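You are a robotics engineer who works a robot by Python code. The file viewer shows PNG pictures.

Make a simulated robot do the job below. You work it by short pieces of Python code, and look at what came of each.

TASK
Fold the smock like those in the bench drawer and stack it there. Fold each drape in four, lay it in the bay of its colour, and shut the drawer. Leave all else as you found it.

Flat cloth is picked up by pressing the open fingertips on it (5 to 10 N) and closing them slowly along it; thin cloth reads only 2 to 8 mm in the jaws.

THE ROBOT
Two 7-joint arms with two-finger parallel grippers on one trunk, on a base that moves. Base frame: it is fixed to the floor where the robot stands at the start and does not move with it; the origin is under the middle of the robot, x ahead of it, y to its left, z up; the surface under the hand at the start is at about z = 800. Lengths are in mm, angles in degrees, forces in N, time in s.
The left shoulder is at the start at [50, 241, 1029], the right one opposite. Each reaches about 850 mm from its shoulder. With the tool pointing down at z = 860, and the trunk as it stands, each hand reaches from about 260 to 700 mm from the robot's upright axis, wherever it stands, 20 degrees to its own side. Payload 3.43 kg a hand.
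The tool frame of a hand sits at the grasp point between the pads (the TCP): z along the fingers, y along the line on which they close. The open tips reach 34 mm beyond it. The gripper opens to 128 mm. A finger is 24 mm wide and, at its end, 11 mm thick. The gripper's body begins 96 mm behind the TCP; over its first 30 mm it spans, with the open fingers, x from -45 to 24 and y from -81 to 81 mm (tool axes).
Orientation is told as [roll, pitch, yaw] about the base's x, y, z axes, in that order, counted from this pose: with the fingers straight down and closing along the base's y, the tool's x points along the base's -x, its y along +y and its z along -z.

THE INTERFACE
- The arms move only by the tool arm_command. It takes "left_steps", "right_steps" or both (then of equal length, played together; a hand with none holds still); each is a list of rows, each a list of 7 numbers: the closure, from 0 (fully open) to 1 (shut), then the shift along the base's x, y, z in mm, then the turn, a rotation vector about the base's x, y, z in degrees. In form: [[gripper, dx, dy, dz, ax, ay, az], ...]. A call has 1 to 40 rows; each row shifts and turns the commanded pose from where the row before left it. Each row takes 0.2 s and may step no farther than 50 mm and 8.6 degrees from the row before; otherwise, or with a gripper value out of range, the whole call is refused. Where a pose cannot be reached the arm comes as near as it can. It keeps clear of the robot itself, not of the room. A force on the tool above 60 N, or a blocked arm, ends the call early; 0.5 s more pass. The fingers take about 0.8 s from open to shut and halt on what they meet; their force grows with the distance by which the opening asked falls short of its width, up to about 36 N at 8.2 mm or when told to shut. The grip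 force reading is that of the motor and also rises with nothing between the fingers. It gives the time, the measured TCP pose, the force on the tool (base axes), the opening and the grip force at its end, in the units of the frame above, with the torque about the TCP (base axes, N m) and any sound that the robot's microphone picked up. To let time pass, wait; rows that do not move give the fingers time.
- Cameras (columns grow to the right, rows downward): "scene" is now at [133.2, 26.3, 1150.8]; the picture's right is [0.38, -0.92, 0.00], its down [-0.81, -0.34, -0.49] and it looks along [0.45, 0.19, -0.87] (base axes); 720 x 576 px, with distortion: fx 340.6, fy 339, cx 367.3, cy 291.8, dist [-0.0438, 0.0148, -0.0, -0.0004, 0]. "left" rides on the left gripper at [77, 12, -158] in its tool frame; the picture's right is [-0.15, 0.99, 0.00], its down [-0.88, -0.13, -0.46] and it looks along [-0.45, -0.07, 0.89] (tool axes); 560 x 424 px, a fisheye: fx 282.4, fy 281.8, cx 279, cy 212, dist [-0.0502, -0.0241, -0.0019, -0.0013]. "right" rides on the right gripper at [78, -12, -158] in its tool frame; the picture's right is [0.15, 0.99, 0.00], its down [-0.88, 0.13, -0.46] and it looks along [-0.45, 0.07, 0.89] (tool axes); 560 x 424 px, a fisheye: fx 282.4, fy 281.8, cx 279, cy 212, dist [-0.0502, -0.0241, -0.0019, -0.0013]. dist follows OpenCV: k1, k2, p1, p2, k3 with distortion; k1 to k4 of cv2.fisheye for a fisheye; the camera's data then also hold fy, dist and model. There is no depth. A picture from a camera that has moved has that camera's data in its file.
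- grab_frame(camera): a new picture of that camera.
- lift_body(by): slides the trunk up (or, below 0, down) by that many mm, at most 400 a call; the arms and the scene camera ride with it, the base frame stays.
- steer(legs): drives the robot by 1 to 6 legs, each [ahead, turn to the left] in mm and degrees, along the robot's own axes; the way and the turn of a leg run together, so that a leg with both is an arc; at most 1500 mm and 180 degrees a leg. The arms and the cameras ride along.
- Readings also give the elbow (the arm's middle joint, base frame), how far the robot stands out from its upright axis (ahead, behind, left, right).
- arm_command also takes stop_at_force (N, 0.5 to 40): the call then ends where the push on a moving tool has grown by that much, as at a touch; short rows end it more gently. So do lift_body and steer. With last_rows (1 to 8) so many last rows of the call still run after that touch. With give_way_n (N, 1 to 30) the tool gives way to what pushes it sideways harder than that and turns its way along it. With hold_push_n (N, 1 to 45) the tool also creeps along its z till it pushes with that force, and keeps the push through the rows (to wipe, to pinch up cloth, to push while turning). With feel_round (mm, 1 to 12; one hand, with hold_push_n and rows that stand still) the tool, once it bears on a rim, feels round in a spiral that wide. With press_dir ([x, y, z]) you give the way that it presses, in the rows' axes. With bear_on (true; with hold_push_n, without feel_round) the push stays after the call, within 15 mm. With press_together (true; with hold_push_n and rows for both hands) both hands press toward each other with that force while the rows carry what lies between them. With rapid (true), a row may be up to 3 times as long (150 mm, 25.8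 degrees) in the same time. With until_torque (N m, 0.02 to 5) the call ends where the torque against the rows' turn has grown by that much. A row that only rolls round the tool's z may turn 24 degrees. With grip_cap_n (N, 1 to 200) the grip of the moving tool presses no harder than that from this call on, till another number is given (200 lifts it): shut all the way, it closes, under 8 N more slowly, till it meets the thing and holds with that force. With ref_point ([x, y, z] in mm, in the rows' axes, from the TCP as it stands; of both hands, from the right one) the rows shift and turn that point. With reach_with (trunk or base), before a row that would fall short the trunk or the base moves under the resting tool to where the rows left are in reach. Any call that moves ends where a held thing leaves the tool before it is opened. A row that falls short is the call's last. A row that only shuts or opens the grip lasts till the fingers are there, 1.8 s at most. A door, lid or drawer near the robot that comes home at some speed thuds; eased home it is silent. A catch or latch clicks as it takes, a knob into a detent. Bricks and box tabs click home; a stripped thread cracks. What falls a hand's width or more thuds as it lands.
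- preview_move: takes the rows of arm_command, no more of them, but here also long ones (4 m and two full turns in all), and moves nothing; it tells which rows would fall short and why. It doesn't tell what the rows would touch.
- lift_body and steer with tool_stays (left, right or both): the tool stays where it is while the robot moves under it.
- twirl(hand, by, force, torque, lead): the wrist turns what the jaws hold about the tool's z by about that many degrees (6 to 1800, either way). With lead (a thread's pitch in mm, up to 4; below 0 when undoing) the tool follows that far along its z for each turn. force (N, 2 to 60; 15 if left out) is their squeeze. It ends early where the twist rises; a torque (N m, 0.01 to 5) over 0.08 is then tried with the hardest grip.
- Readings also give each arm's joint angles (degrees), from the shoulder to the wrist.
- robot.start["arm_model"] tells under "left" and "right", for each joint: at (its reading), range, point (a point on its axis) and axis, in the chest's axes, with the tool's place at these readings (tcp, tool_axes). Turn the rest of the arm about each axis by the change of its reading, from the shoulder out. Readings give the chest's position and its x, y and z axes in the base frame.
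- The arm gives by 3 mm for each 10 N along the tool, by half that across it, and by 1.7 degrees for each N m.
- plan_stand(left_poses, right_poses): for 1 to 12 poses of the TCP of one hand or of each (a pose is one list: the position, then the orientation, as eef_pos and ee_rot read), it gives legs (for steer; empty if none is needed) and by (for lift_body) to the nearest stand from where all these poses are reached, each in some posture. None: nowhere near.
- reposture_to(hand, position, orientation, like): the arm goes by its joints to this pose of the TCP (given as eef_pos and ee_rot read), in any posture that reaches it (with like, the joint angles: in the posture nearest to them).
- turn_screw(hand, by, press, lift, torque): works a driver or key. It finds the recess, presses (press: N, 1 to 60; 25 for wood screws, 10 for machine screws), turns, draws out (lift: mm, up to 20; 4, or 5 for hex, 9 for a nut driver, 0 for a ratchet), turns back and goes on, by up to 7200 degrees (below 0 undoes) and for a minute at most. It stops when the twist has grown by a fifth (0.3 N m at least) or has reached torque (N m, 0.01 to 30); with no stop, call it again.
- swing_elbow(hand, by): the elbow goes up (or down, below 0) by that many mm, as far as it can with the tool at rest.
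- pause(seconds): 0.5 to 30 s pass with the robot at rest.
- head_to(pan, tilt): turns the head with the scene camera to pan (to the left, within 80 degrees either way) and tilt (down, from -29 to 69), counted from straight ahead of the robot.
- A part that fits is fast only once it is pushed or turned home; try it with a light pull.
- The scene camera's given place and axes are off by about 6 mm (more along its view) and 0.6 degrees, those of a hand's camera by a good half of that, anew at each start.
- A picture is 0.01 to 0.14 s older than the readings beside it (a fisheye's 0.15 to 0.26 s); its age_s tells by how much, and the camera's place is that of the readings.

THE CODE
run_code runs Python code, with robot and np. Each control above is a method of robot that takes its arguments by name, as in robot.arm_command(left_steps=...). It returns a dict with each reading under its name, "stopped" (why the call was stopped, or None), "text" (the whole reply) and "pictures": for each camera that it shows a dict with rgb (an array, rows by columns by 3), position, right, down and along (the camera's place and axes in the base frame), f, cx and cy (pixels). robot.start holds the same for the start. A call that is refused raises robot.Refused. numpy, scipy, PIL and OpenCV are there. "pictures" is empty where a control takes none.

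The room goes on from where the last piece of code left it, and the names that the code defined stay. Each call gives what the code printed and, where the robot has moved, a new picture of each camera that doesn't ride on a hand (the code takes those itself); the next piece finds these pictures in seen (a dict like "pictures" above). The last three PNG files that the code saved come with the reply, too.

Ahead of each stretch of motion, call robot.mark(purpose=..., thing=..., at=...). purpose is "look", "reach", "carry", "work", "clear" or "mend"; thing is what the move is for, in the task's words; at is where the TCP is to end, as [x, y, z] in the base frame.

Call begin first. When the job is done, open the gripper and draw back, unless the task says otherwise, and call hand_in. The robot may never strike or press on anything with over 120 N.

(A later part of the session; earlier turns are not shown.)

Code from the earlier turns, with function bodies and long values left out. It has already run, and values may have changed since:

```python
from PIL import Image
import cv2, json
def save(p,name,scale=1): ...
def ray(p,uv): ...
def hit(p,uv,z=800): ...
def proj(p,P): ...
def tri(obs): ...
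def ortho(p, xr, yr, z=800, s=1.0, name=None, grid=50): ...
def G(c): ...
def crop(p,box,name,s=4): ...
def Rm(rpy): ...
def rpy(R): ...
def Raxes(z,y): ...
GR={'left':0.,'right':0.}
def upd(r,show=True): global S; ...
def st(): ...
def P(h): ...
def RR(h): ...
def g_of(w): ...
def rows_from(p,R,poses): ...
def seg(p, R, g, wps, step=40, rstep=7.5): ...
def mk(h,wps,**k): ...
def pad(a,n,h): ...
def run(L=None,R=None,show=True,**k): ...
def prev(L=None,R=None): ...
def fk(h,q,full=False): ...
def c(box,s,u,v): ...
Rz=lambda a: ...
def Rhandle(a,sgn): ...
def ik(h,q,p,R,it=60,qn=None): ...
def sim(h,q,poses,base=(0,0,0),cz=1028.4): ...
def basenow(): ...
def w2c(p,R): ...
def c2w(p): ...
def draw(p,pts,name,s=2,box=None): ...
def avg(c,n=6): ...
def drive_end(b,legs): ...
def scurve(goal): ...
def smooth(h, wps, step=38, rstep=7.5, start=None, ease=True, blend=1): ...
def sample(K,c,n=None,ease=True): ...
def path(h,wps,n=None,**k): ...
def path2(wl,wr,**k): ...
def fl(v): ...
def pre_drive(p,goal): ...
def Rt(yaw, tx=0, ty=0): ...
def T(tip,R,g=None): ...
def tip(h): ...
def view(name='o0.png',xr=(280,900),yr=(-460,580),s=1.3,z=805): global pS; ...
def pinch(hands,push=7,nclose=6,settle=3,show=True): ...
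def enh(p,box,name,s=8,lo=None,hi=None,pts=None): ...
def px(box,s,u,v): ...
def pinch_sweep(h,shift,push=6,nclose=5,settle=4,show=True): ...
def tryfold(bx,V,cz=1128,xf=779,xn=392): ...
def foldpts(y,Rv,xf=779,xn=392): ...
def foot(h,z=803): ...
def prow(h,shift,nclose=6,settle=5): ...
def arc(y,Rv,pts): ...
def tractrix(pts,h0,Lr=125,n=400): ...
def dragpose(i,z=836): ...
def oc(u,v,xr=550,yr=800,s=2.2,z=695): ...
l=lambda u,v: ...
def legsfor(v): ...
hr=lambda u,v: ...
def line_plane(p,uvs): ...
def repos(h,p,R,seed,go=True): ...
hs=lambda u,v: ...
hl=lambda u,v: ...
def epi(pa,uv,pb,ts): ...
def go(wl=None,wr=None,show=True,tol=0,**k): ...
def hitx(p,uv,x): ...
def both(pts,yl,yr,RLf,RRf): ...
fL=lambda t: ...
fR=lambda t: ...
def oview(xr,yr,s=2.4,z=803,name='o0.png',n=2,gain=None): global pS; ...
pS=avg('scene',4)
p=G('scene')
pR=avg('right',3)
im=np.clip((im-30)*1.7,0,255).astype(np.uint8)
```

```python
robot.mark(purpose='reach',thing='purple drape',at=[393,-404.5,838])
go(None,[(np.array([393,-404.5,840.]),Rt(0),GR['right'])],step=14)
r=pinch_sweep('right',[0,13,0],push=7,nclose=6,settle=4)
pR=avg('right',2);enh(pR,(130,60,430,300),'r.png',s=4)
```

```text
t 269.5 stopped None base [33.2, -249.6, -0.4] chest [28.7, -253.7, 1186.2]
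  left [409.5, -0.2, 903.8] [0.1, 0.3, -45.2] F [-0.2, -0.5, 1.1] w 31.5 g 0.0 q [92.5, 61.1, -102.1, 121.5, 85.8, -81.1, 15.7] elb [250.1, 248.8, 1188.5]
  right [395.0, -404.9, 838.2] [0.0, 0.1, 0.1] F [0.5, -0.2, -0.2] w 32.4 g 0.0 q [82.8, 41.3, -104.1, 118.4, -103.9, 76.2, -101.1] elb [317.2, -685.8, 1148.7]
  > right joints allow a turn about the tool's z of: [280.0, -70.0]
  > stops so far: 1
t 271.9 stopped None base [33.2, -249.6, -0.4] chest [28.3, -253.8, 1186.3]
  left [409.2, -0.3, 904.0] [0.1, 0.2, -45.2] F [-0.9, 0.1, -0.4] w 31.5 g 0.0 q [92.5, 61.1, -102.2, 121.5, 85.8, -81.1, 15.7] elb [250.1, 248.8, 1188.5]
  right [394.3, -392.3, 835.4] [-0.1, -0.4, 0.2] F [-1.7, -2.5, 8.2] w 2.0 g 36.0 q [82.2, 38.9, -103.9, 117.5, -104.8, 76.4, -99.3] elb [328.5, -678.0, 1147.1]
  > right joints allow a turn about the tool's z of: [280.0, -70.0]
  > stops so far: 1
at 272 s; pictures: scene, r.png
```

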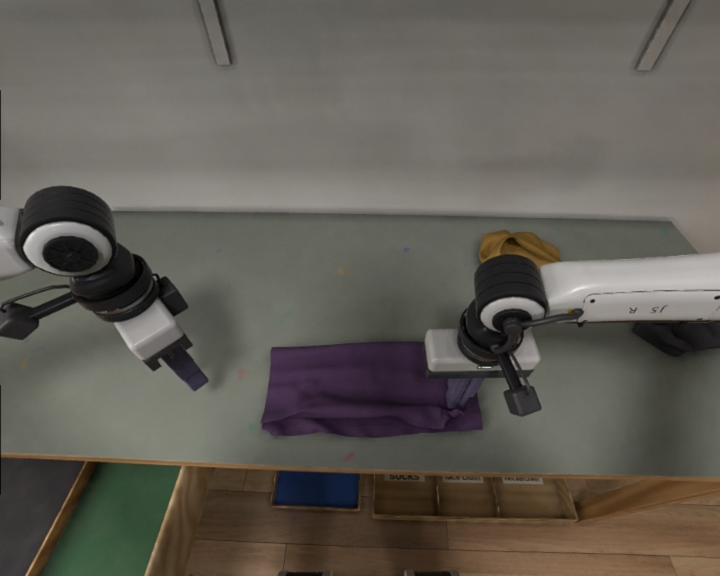

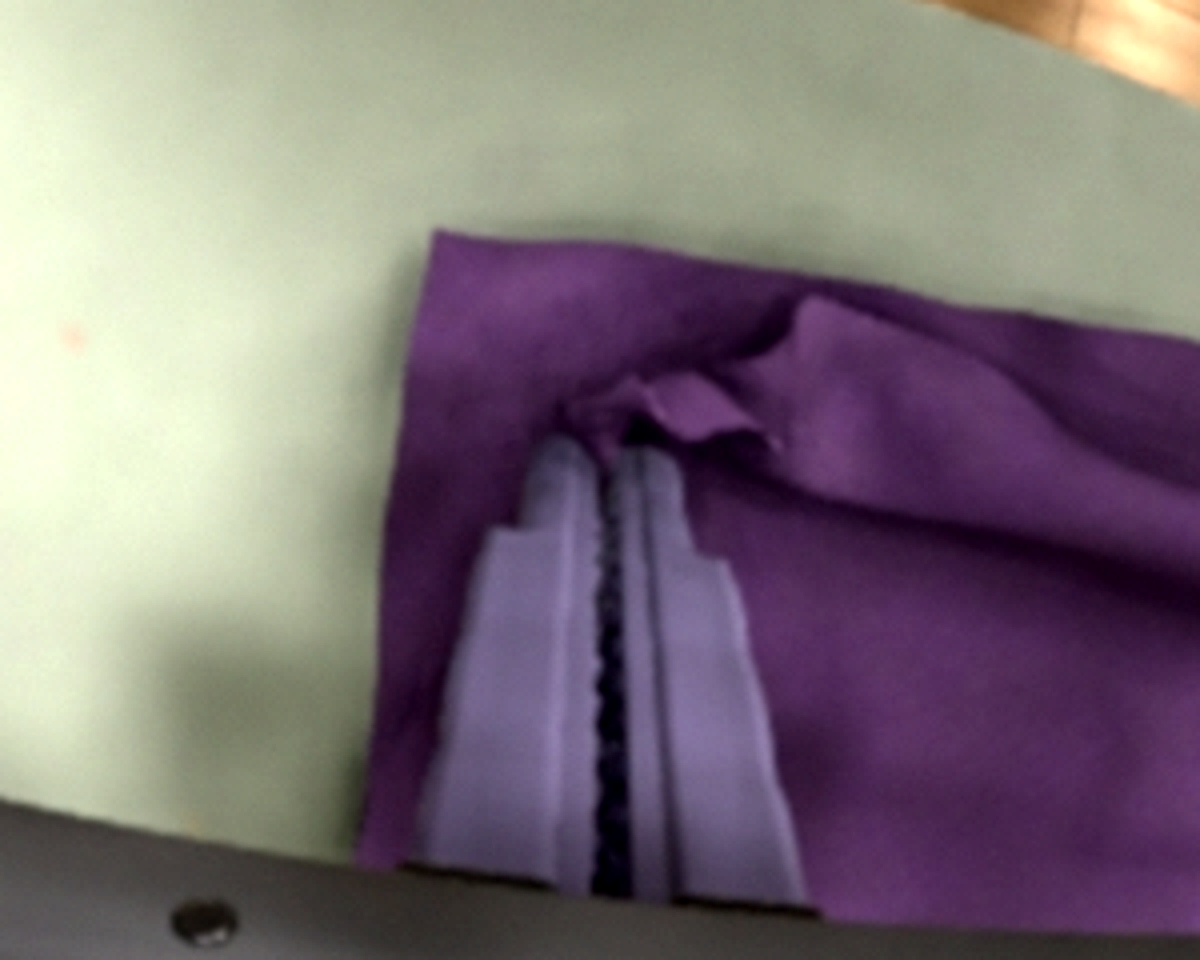

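```python
pR=avg('right',4)
im=ortho(pR,(320,500),(-470,-230),805,5,None,grid=20).astype(float)
im=np.clip((im-25)*1.9,0,255).astype(np.uint8);Image.fromarray(im).save('r.png')
pS=avg('scene',4)
im=ortho(pS,(300,530),(-470,-60),805,3.2,None,grid=50).astype(float)
im=np.clip((im-15)*2.6,0,255).astype(np.uint8);Image.fromarray(im).save('o0.png')
pL=avg('left',4);enh(pL,(0,0,560,424),'l.png',s=2)
```

```text
at 272 s; pictures: r.png, o0.png, l.png
```

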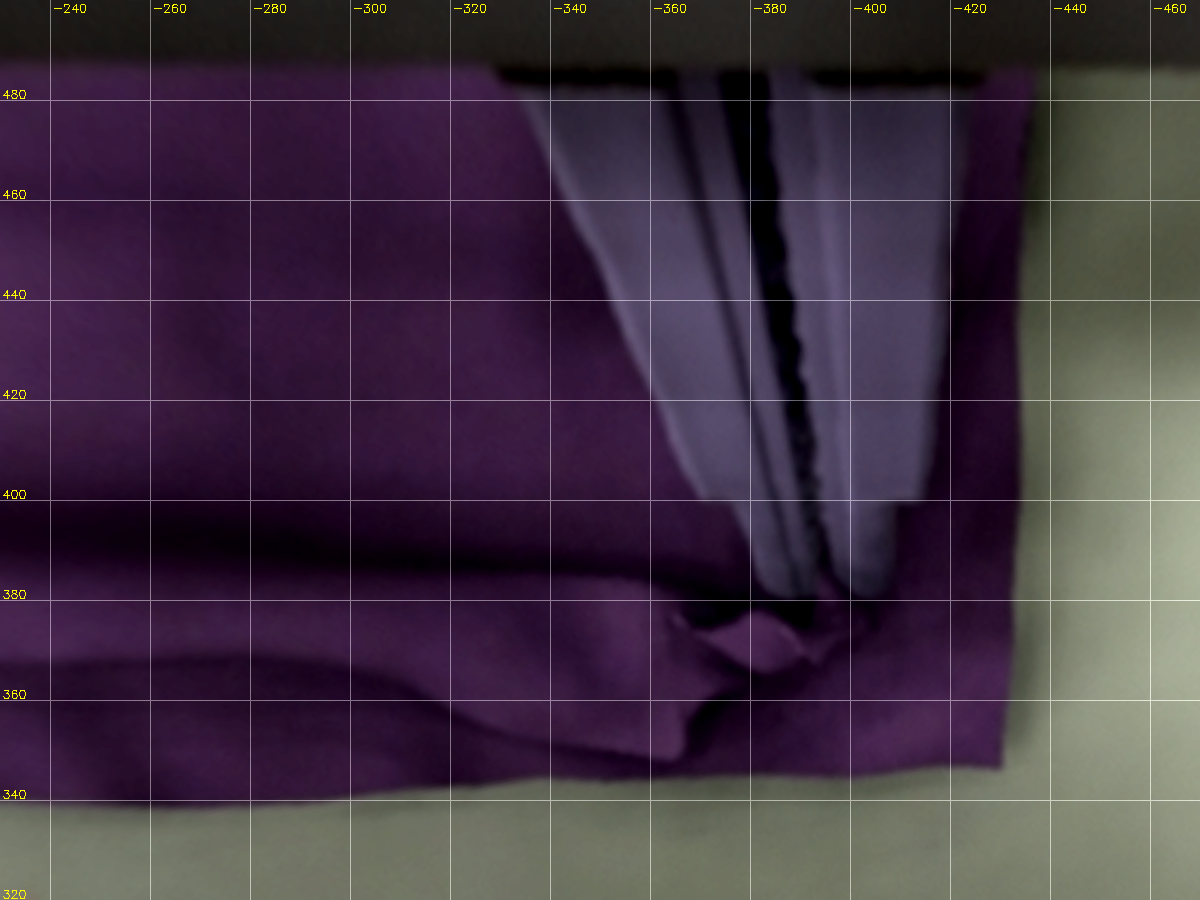

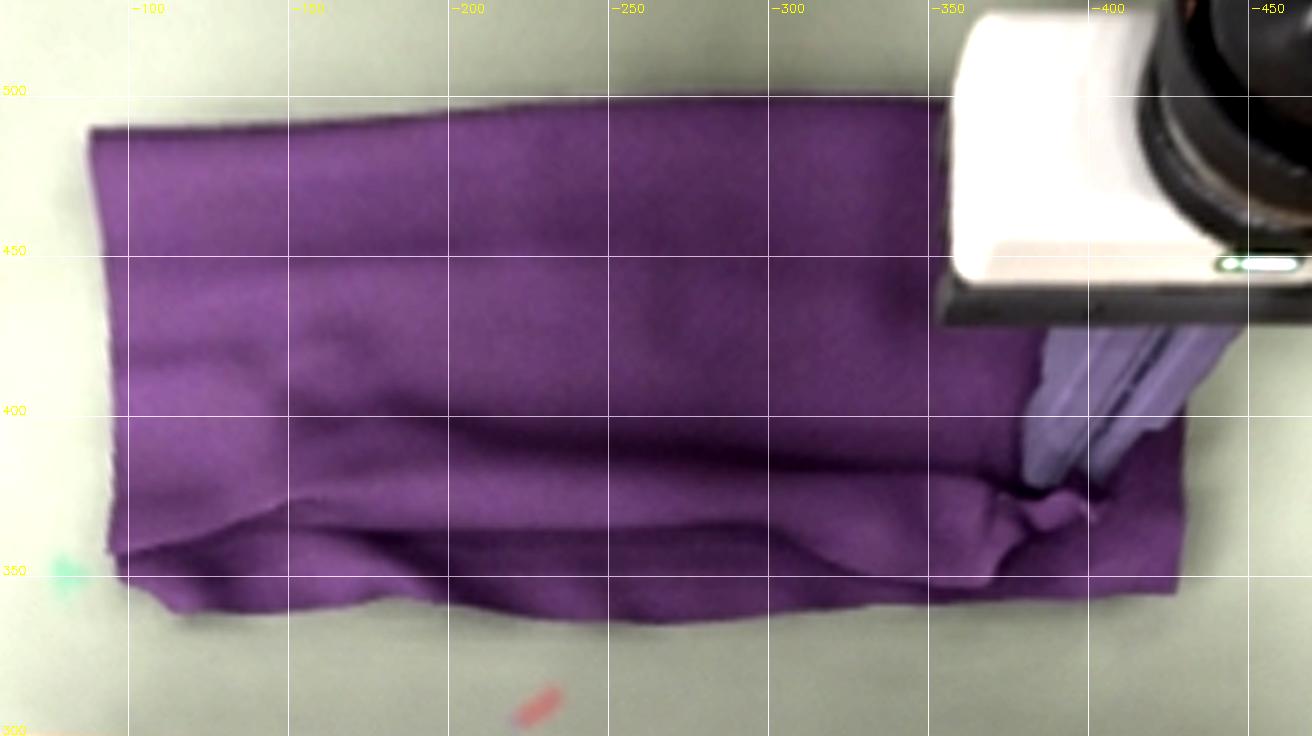

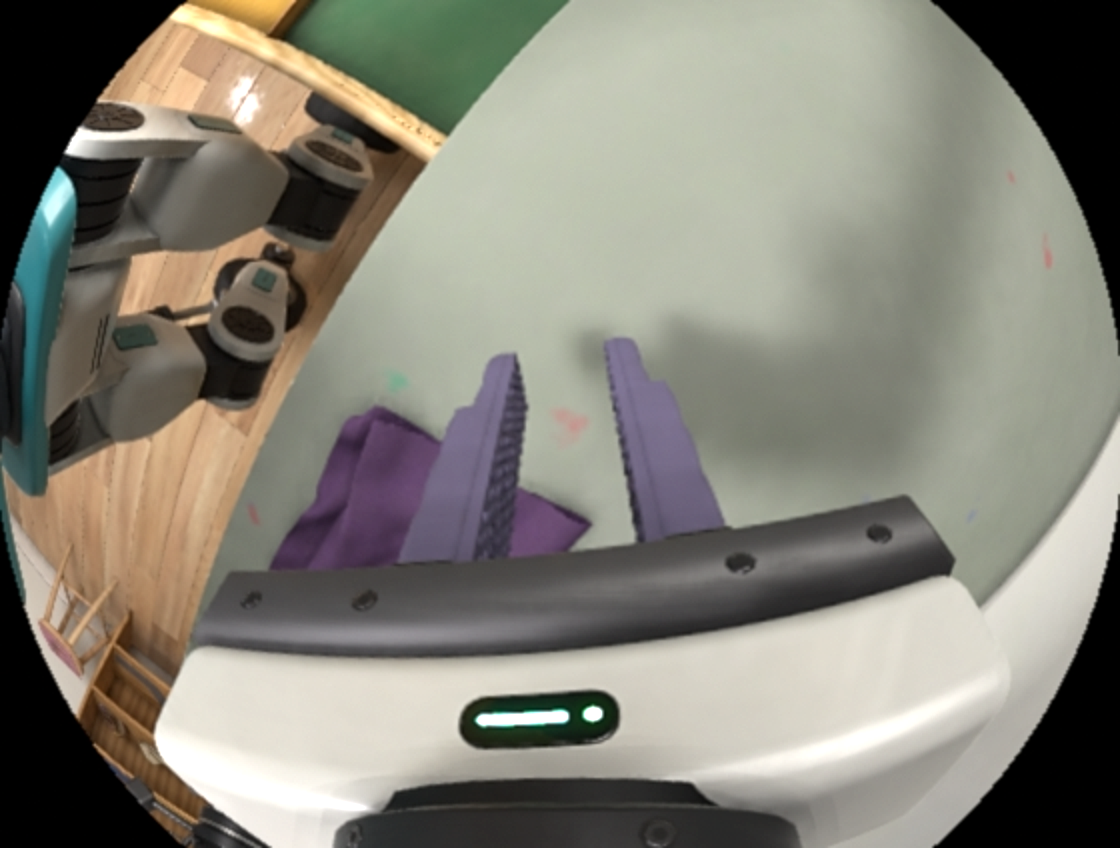

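```python
robot.mark(purpose='mend',thing='purple drape',at=[398,-402,843])
R=Rt(0,0,2.5)
go(None,[T([394.3,-391.5,808],Rt(0,0,1),1.0),T([395,-396,809],Rt(0,0,2),g_of(14)),T([398,-401,809],R,g_of(29))],step=4)
pR=avg('right',3)
im=ortho(pR,(320,500),(-470,-300),805,5,None,grid=20).astype(float)
im=np.clip((im-25)*1.9,0,255).astype(np.uint8)
for q in foot('right',805): cv2.circle(im,(int((-300-q[1])*5),int((500-q[0])*5)),4,(255,0,0),-1)
Image.fromarray(im).save('r.png')
pS=avg('scene',4)
im=ortho(pS,(320,500),(-470,-300),805,5,None,grid=20).astype(float)
im=np.clip((im-15)*2.6,0,255).astype(np.uint8);Image.fromarray(im).save('o0.png')
```

```text
t 273.7 stopped None base [33.2, -249.6, -0.4] chest [28.8, -253.7, 1186.2]
  left [409.5, -0.1, 903.8] [0.1, 0.3, -45.2] F [-0.5, 0.2, 0.2] w 31.5 g 0.1 q [92.5, 61.1, -102.1, 121.5, 85.8, -81.2, 15.7] elb [250.1, 248.8, 1188.5]
  right [396.3, -399.9, 840.1] [2.1, 0.2, 0.2] F [0.1, 0.0, -0.4] w 29.3 g 0.1 q [82.3, 42.3, -103.0, 118.1, -103.2, 74.8, -102.5] elb [318.0, -690.8, 1146.8]
  > right joints allow a turn about the tool's z of: [280.0, -70.0]
  > stops so far: 1
at 274 s; pictures: scene, r.png, o0.png
```

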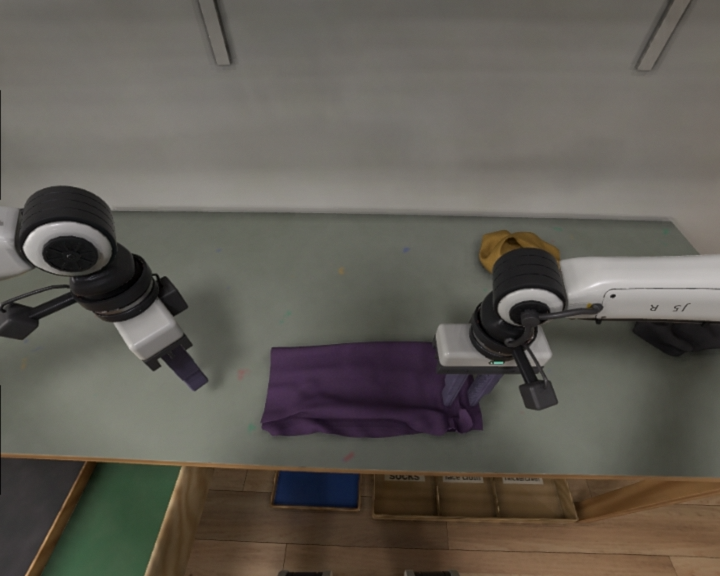

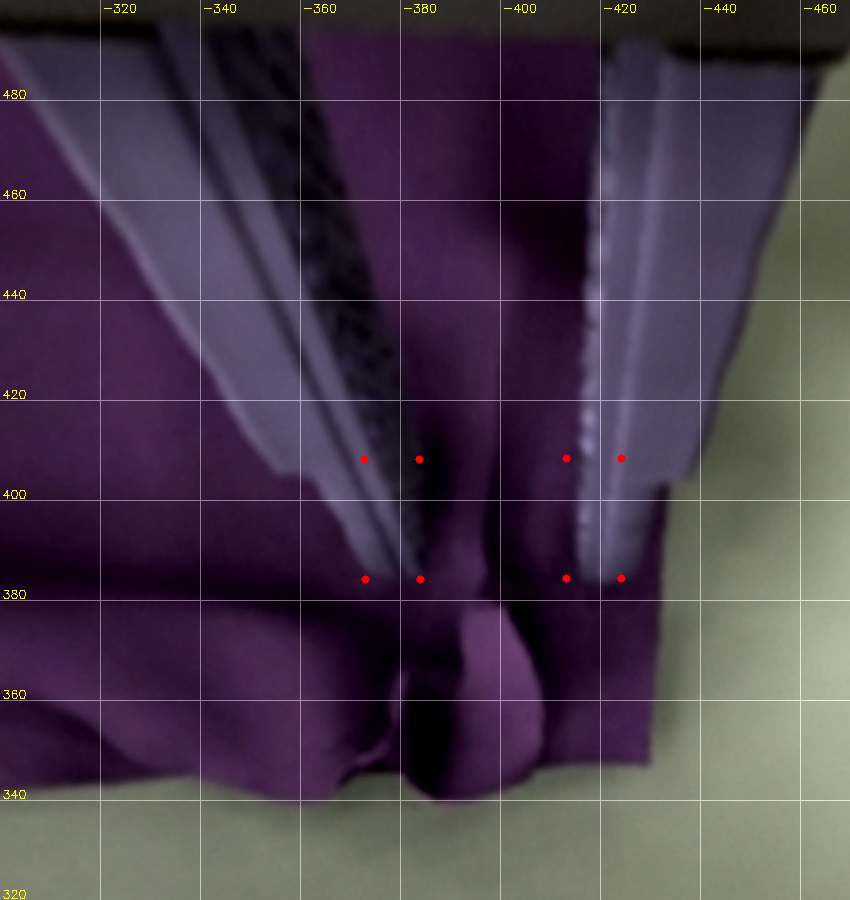

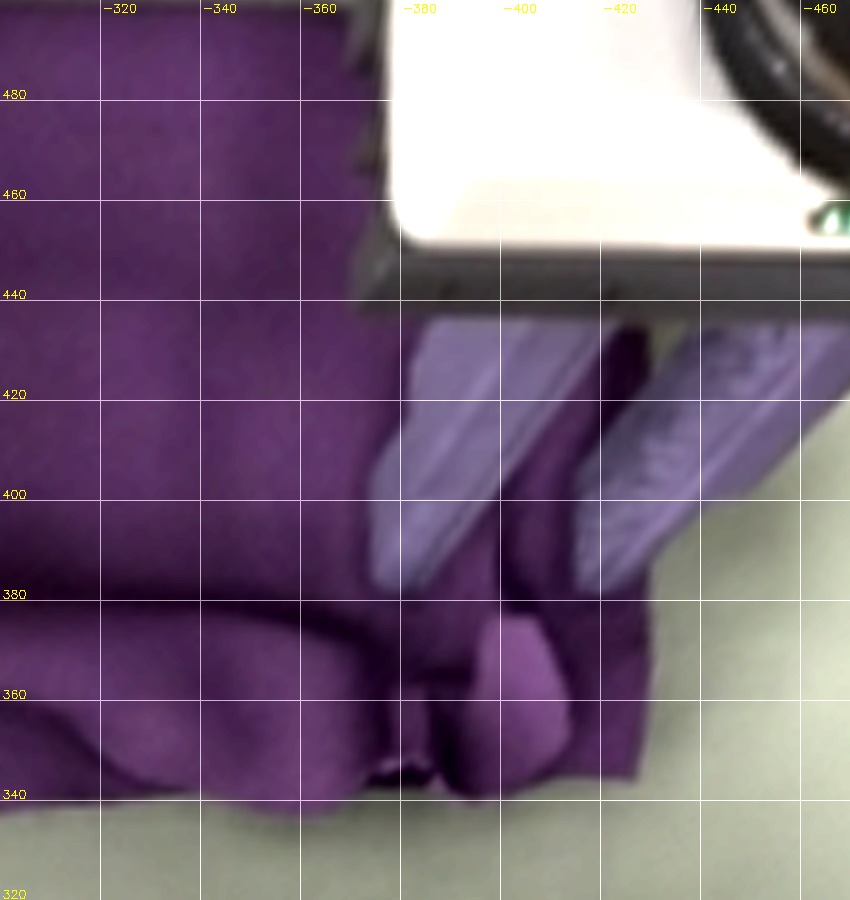

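```python
robot.mark(purpose='reach',thing='purple drape',at=[396,-389,835])
r=pinch_sweep('right',[0,11,0],push=8,nclose=7,settle=6)
pR=avg('right',2);enh(pR,(130,60,430,300),'r.png',s=4)
```

```text
t 276.7 stopped None base [33.2, -249.6, -0.4] chest [28.4, -253.7, 1186.3]
  left [409.2, -0.3, 903.9] [0.1, 0.2, -45.2] F [1.0, -0.7, -0.7] w 31.5 g 0.1 q [92.5, 61.1, -102.2, 121.5, 85.8, -81.1, 15.7] elb [250.1, 248.8, 1188.5]
  right [398.8, -390.9, 835.6] [2.2, 0.3, -0.1] F [-0.2, -3.0, 6.9] w 2.1 g 28.0 q [81.5, 40.3, -102.9, 116.8, -103.7, 74.6, -101.5] elb [322.7, -682.9, 1144.8]
  > right joints allow a turn about the tool's z of: [280.0, -70.0]
  > stops so far: 1
at 277 s; pictures: scene, r.png
```

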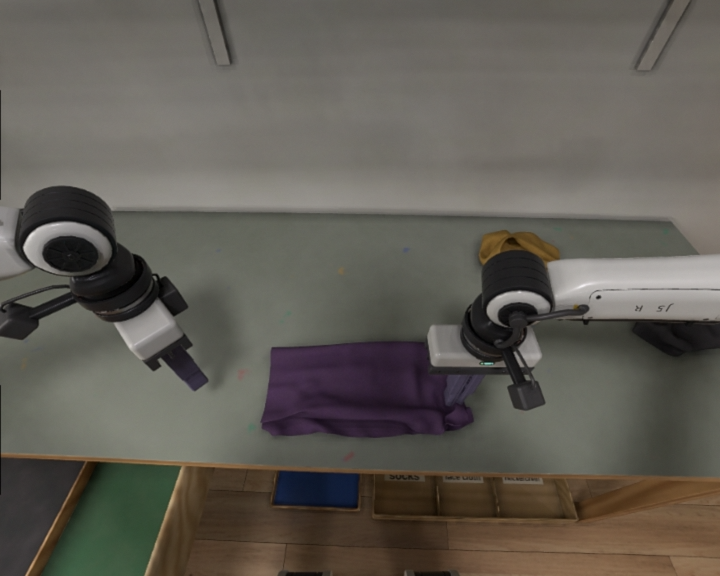

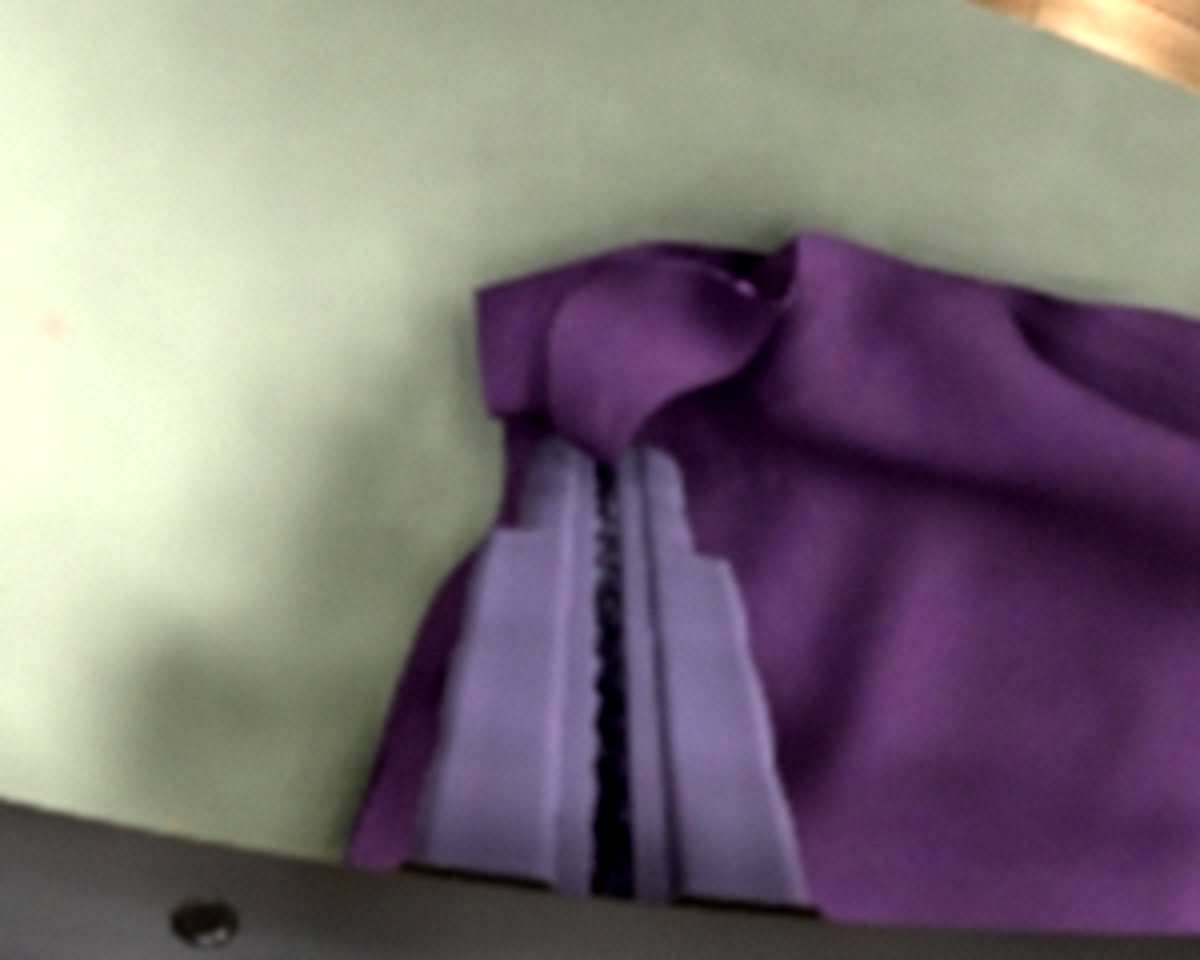

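```python
for ty in (0,8,14,20):
    w=[T([399,-378,845],Rt(0,0,2),1),T([399,-335,895],Rt(0,0,2),1),T([399,-270,908],Rt(0,0,ty/2),1),T([399,-200,880],Rt(0,0,ty),1),T([399,-160,838],Rt(0,0,ty),1),T([399,-142,815],Rt(0,0,ty),1),T([399,-105,812],Rt(0,0,ty),1)]
    print(ty,end=' ');prev(R=path('right',w,step=22))
robot.mark(purpose='work',thing='purple drape',at=[399,-335,929])
go(None,[T([399,-378,845],Rt(0,0,2),1),T([399,-335,895],Rt(0,0,2),1)],step=20)
pL=avg('left',2);enh(pL,(60,130,360,330),'l.png',s=4)
pS=avg('scene',2);enh(pS,(240,280,560,460),'s.png',s=4,hi=140)
```

```text
0 20 rows: every row is in reach
8 19 rows: every row is in reach
14 19 rows: every row is in reach
20 19 rows: every row is in reach
t 278.6 stopped None base [33.2, -249.6, -0.4] chest [28.7, -253.7, 1186.3]
  left [409.4, -0.3, 903.8] [0.1, 0.3, -45.2] F [0.1, 0.1, -0.8] w 31.5 g 0.0 q [92.5, 61.1, -102.1, 121.5, 85.8, -81.2, 15.7] elb [250.1, 248.8, 1188.5]
  right [396.7, -334.3, 926.1] [2.2, 0.3, -0.1] F [0.7, -0.6, 0.5] w 2.1 g 27.5 q [89.7, 31.3, -94.4, 116.5, -91.8, 83.9, -94.9] elb [351.5, -640.5, 1185.2]
  > right joints allow a turn about the tool's z of: [270.0, -70.0]
  > stops so far: 1
at 279 s; pictures: scene, l.png, s.png
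```

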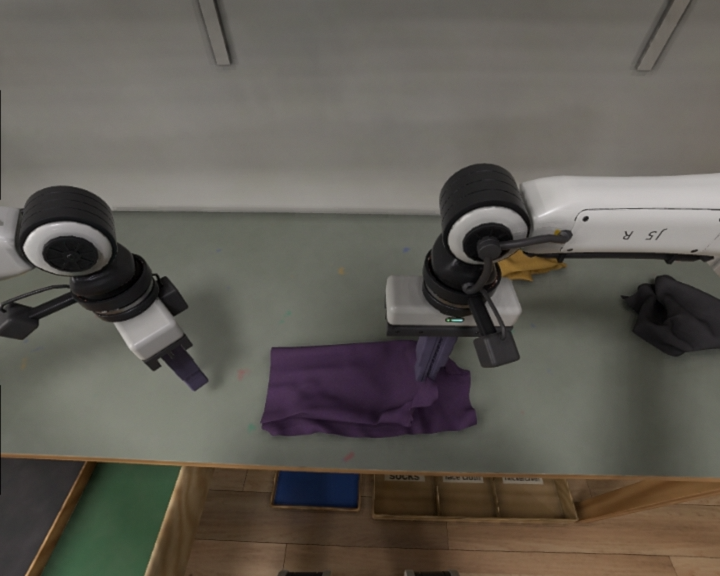

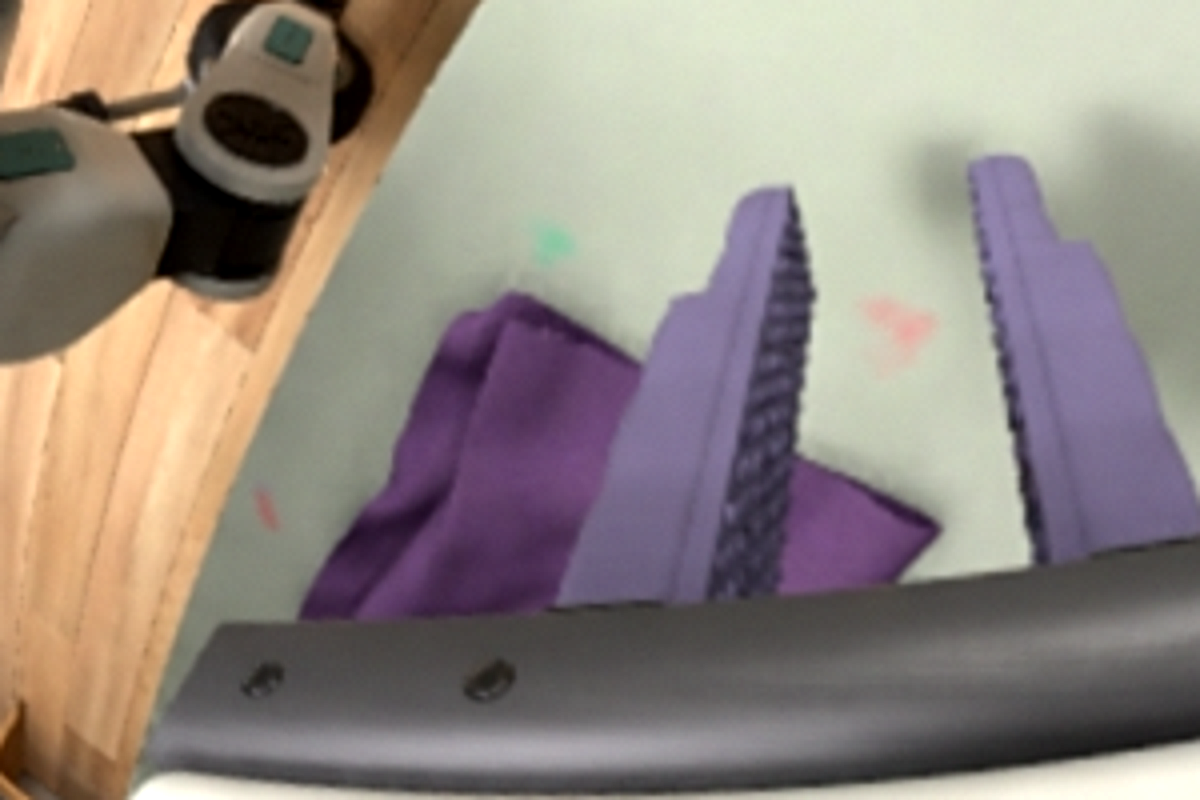

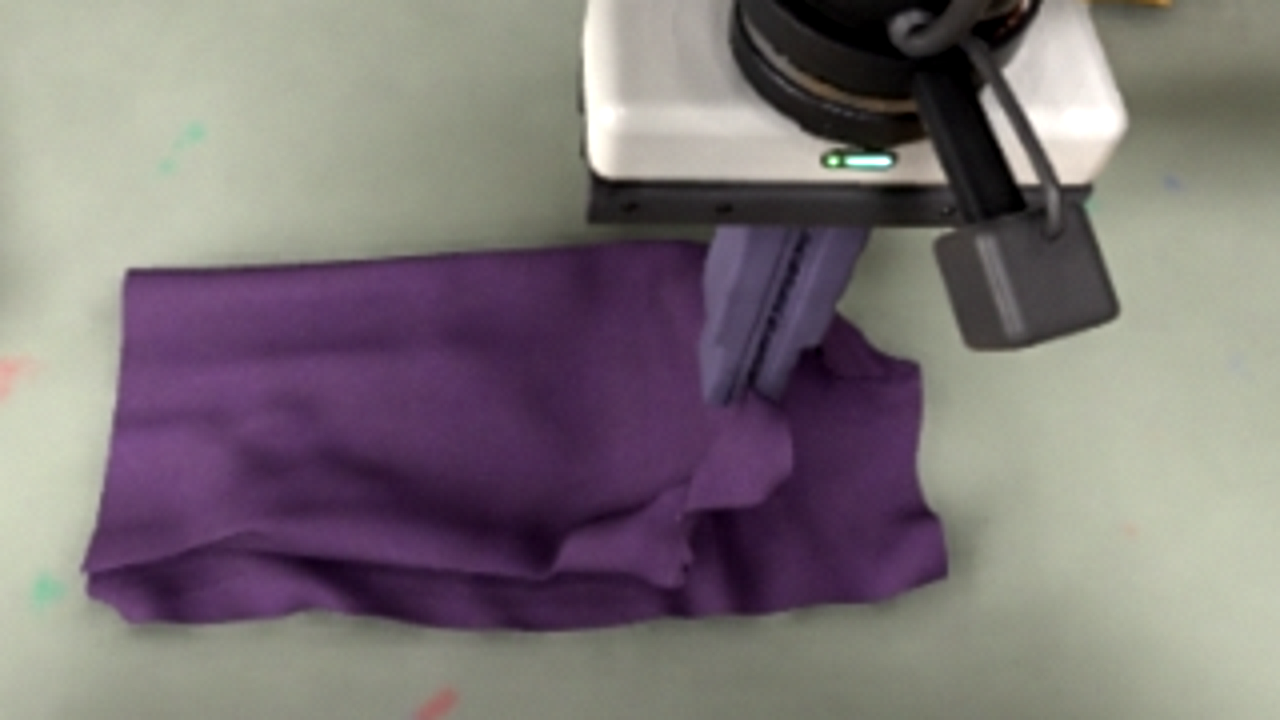

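```python
robot.mark(purpose='mend',thing='purple drape',at=[388,-404,850])
go(None,[T([436,-388,886],Rt(0,0,2),1),T([424,-402,852],Rt(0,0,0),1),T([388,-404,816],Rt(0,0,0),1)],step=18)
pS=avg('scene',3);enh(pS,(240,280,560,460),'s.png',s=4,hi=140)
pR=avg('right',3);enh(pR,(130,60,560,330),'r.png',s=3)
```

```text
t 281.4 stopped None base [33.2, -249.6, -0.4] chest [28.8, -253.7, 1186.2]
  left [409.5, -0.2, 903.7] [0.1, 0.3, -45.2] F [0.4, 0.1, -0.2] w 31.5 g 0.1 q [92.5, 61.1, -102.1, 121.5, 85.8, -81.2, 15.7] elb [250.1, 248.8, 1188.5]
  right [388.9, -406.9, 849.8] [0.2, -0.4, 0.0] F [0.3, 0.2, 0.4] w 2.1 g 27.9 q [82.9, 42.4, -102.3, 120.4, -103.8, 78.0, -100.2] elb [315.9, -690.3, 1151.9]
  > right joints allow a turn about the tool's z of: [280.0, -70.0]
  > stops so far: 1
at 281 s; pictures: scene, s.png, r.png
```

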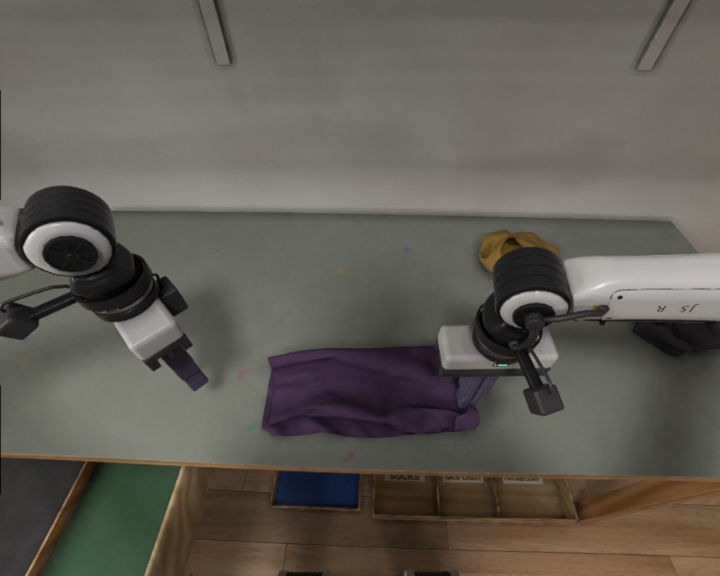

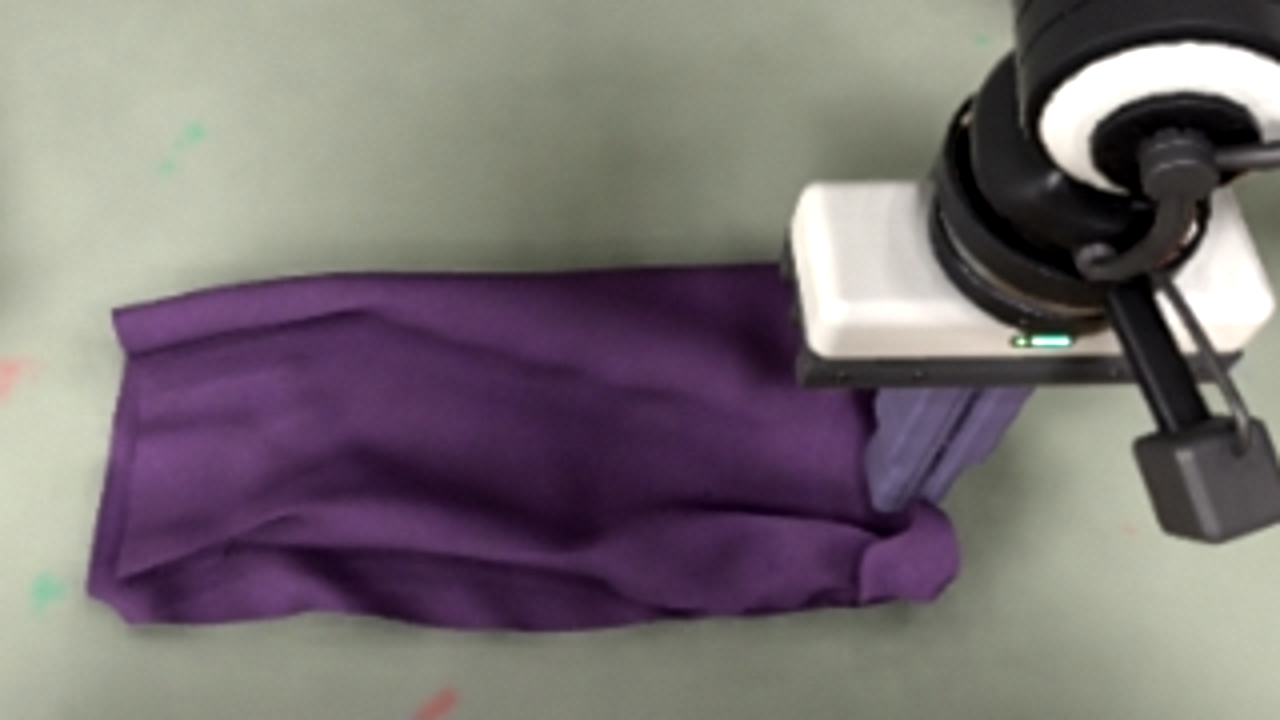

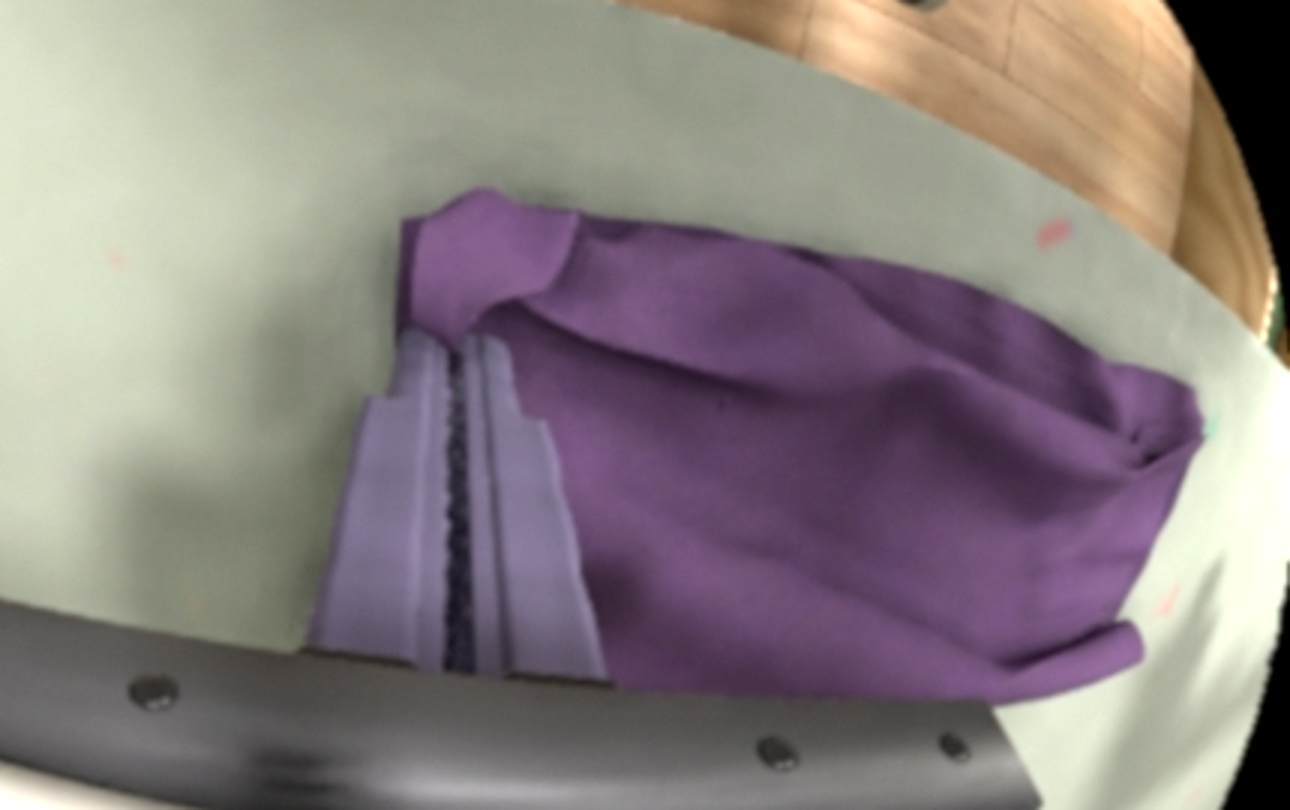

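```python
robot.mark(purpose='clear',thing='purple drape',at=[385,-500,900])
go(None,[T([386,-408,815],Rt(0),g_of(22)),T([383,-428,811],Rt(0),g_of(26)),T([381,-452,814],Rt(0),g_of(28)),T([385,-490,850],Rt(0,0,12),g_of(34))],step=11)
pS=avg('scene',3);enh(pS,(240,280,560,460),'s.png',s=4,hi=140)
pR=avg('right',3);enh(pR,(200,60,560,330),'r.png',s=3)
im=ortho(pS,(300,530),(-470,-60),805,3.2,None,grid=50).astype(float)
im=np.clip((im-15)*2.6,0,255).astype(np.uint8);Image.fromarray(im).save('o0.png')
```

```text
t 284.4 stopped None base [33.2, -249.6, -0.4] chest [28.7, -253.7, 1186.2]
  left [409.4, -0.2, 903.8] [0.1, 0.3, -45.2] F [-0.5, 0.3, -0.6] w 31.5 g 0.2 q [92.5, 61.1, -102.1, 121.5, 85.8, -81.1, 15.7] elb [250.1, 248.8, 1188.5]
  right [384.2, -496.9, 881.9] [12.1, 0.0, 0.1] F [0.1, 0.0, -0.6] w 34.2 g 0.0 q [84.1, 69.4, -98.5, 124.6, -92.4, 69.8, -126.0] elb [203.6, -777.3, 1171.9]
  > right joints allow a turn about the tool's z of: [290.0, -40.0]
  > stops so far: 1
at 284 s; pictures: scene, s.png, r.png, o0.png
```

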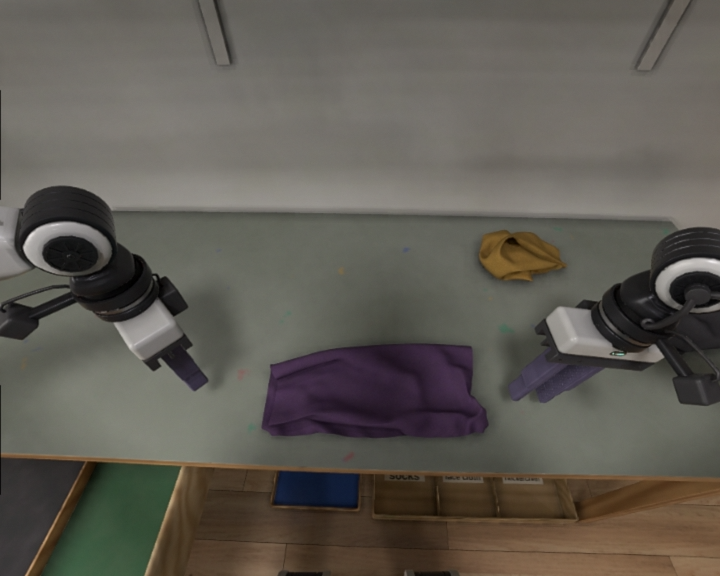

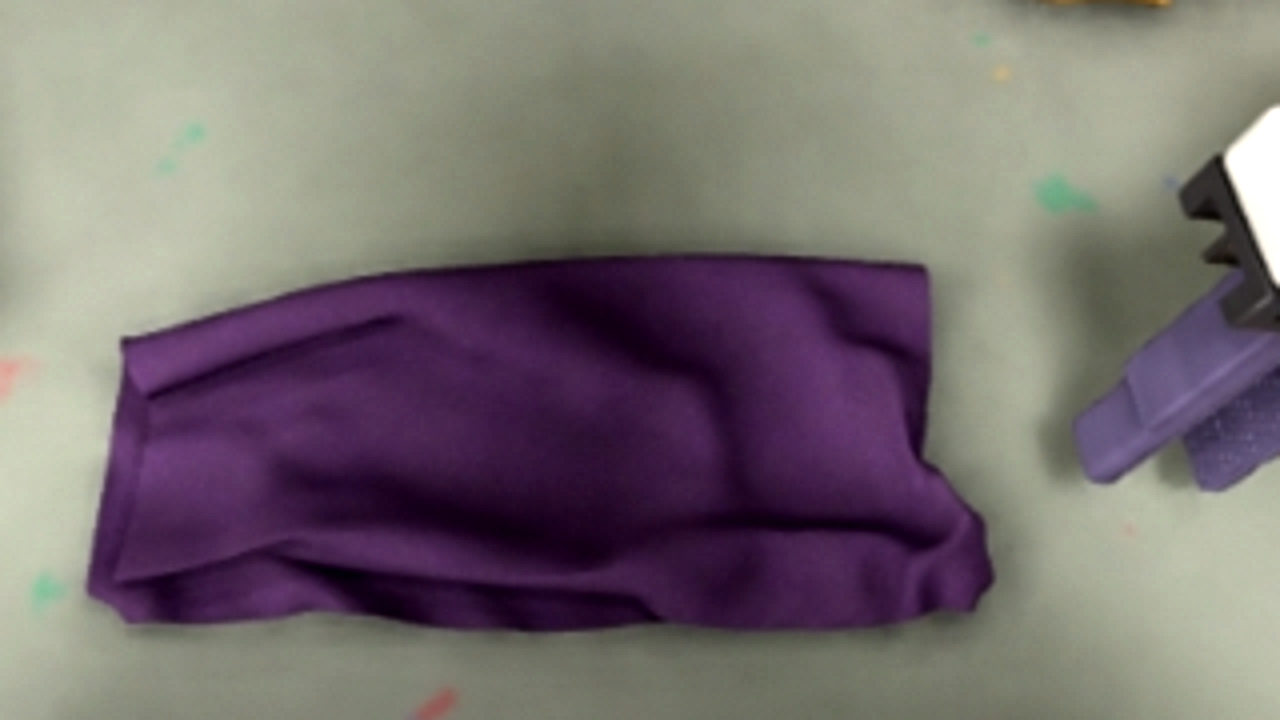

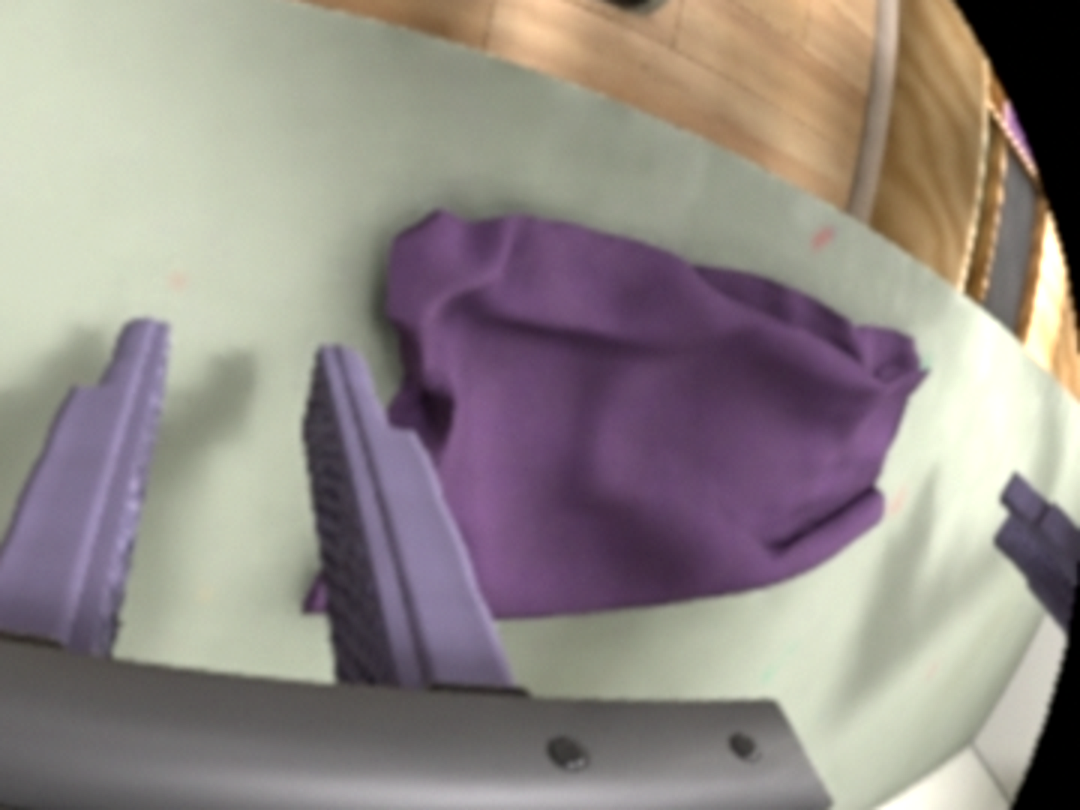

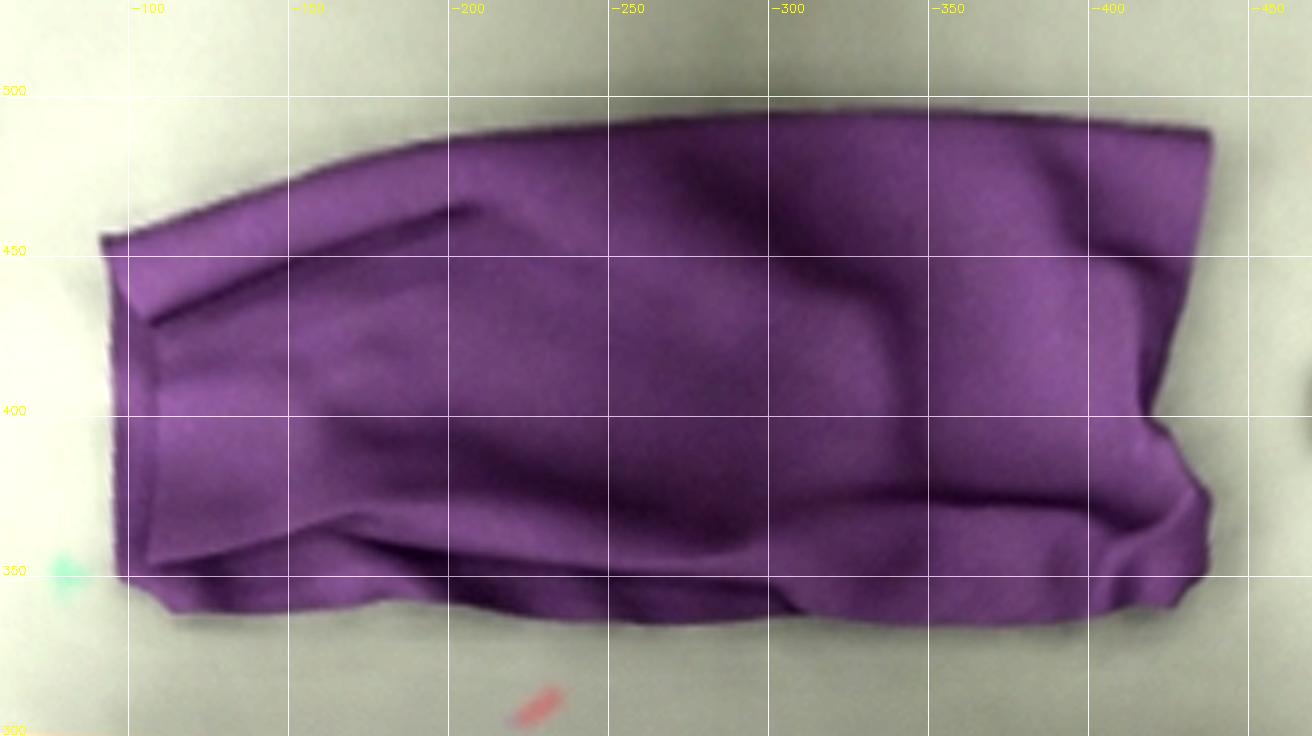

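```python
pL=avg('left',6);enh(pL,(110,170,320,300),'l.png',s=6,hi=150)
pS=avg('scene',6);enh(pS,(250,335,370,445),'s.png',s=9,hi=100)
pR=avg('right',6);enh(pR,(420,150,530,280),'r.png',s=8,hi=150)
```

```text
at 284 s; pictures: l.png, s.png, r.png
```

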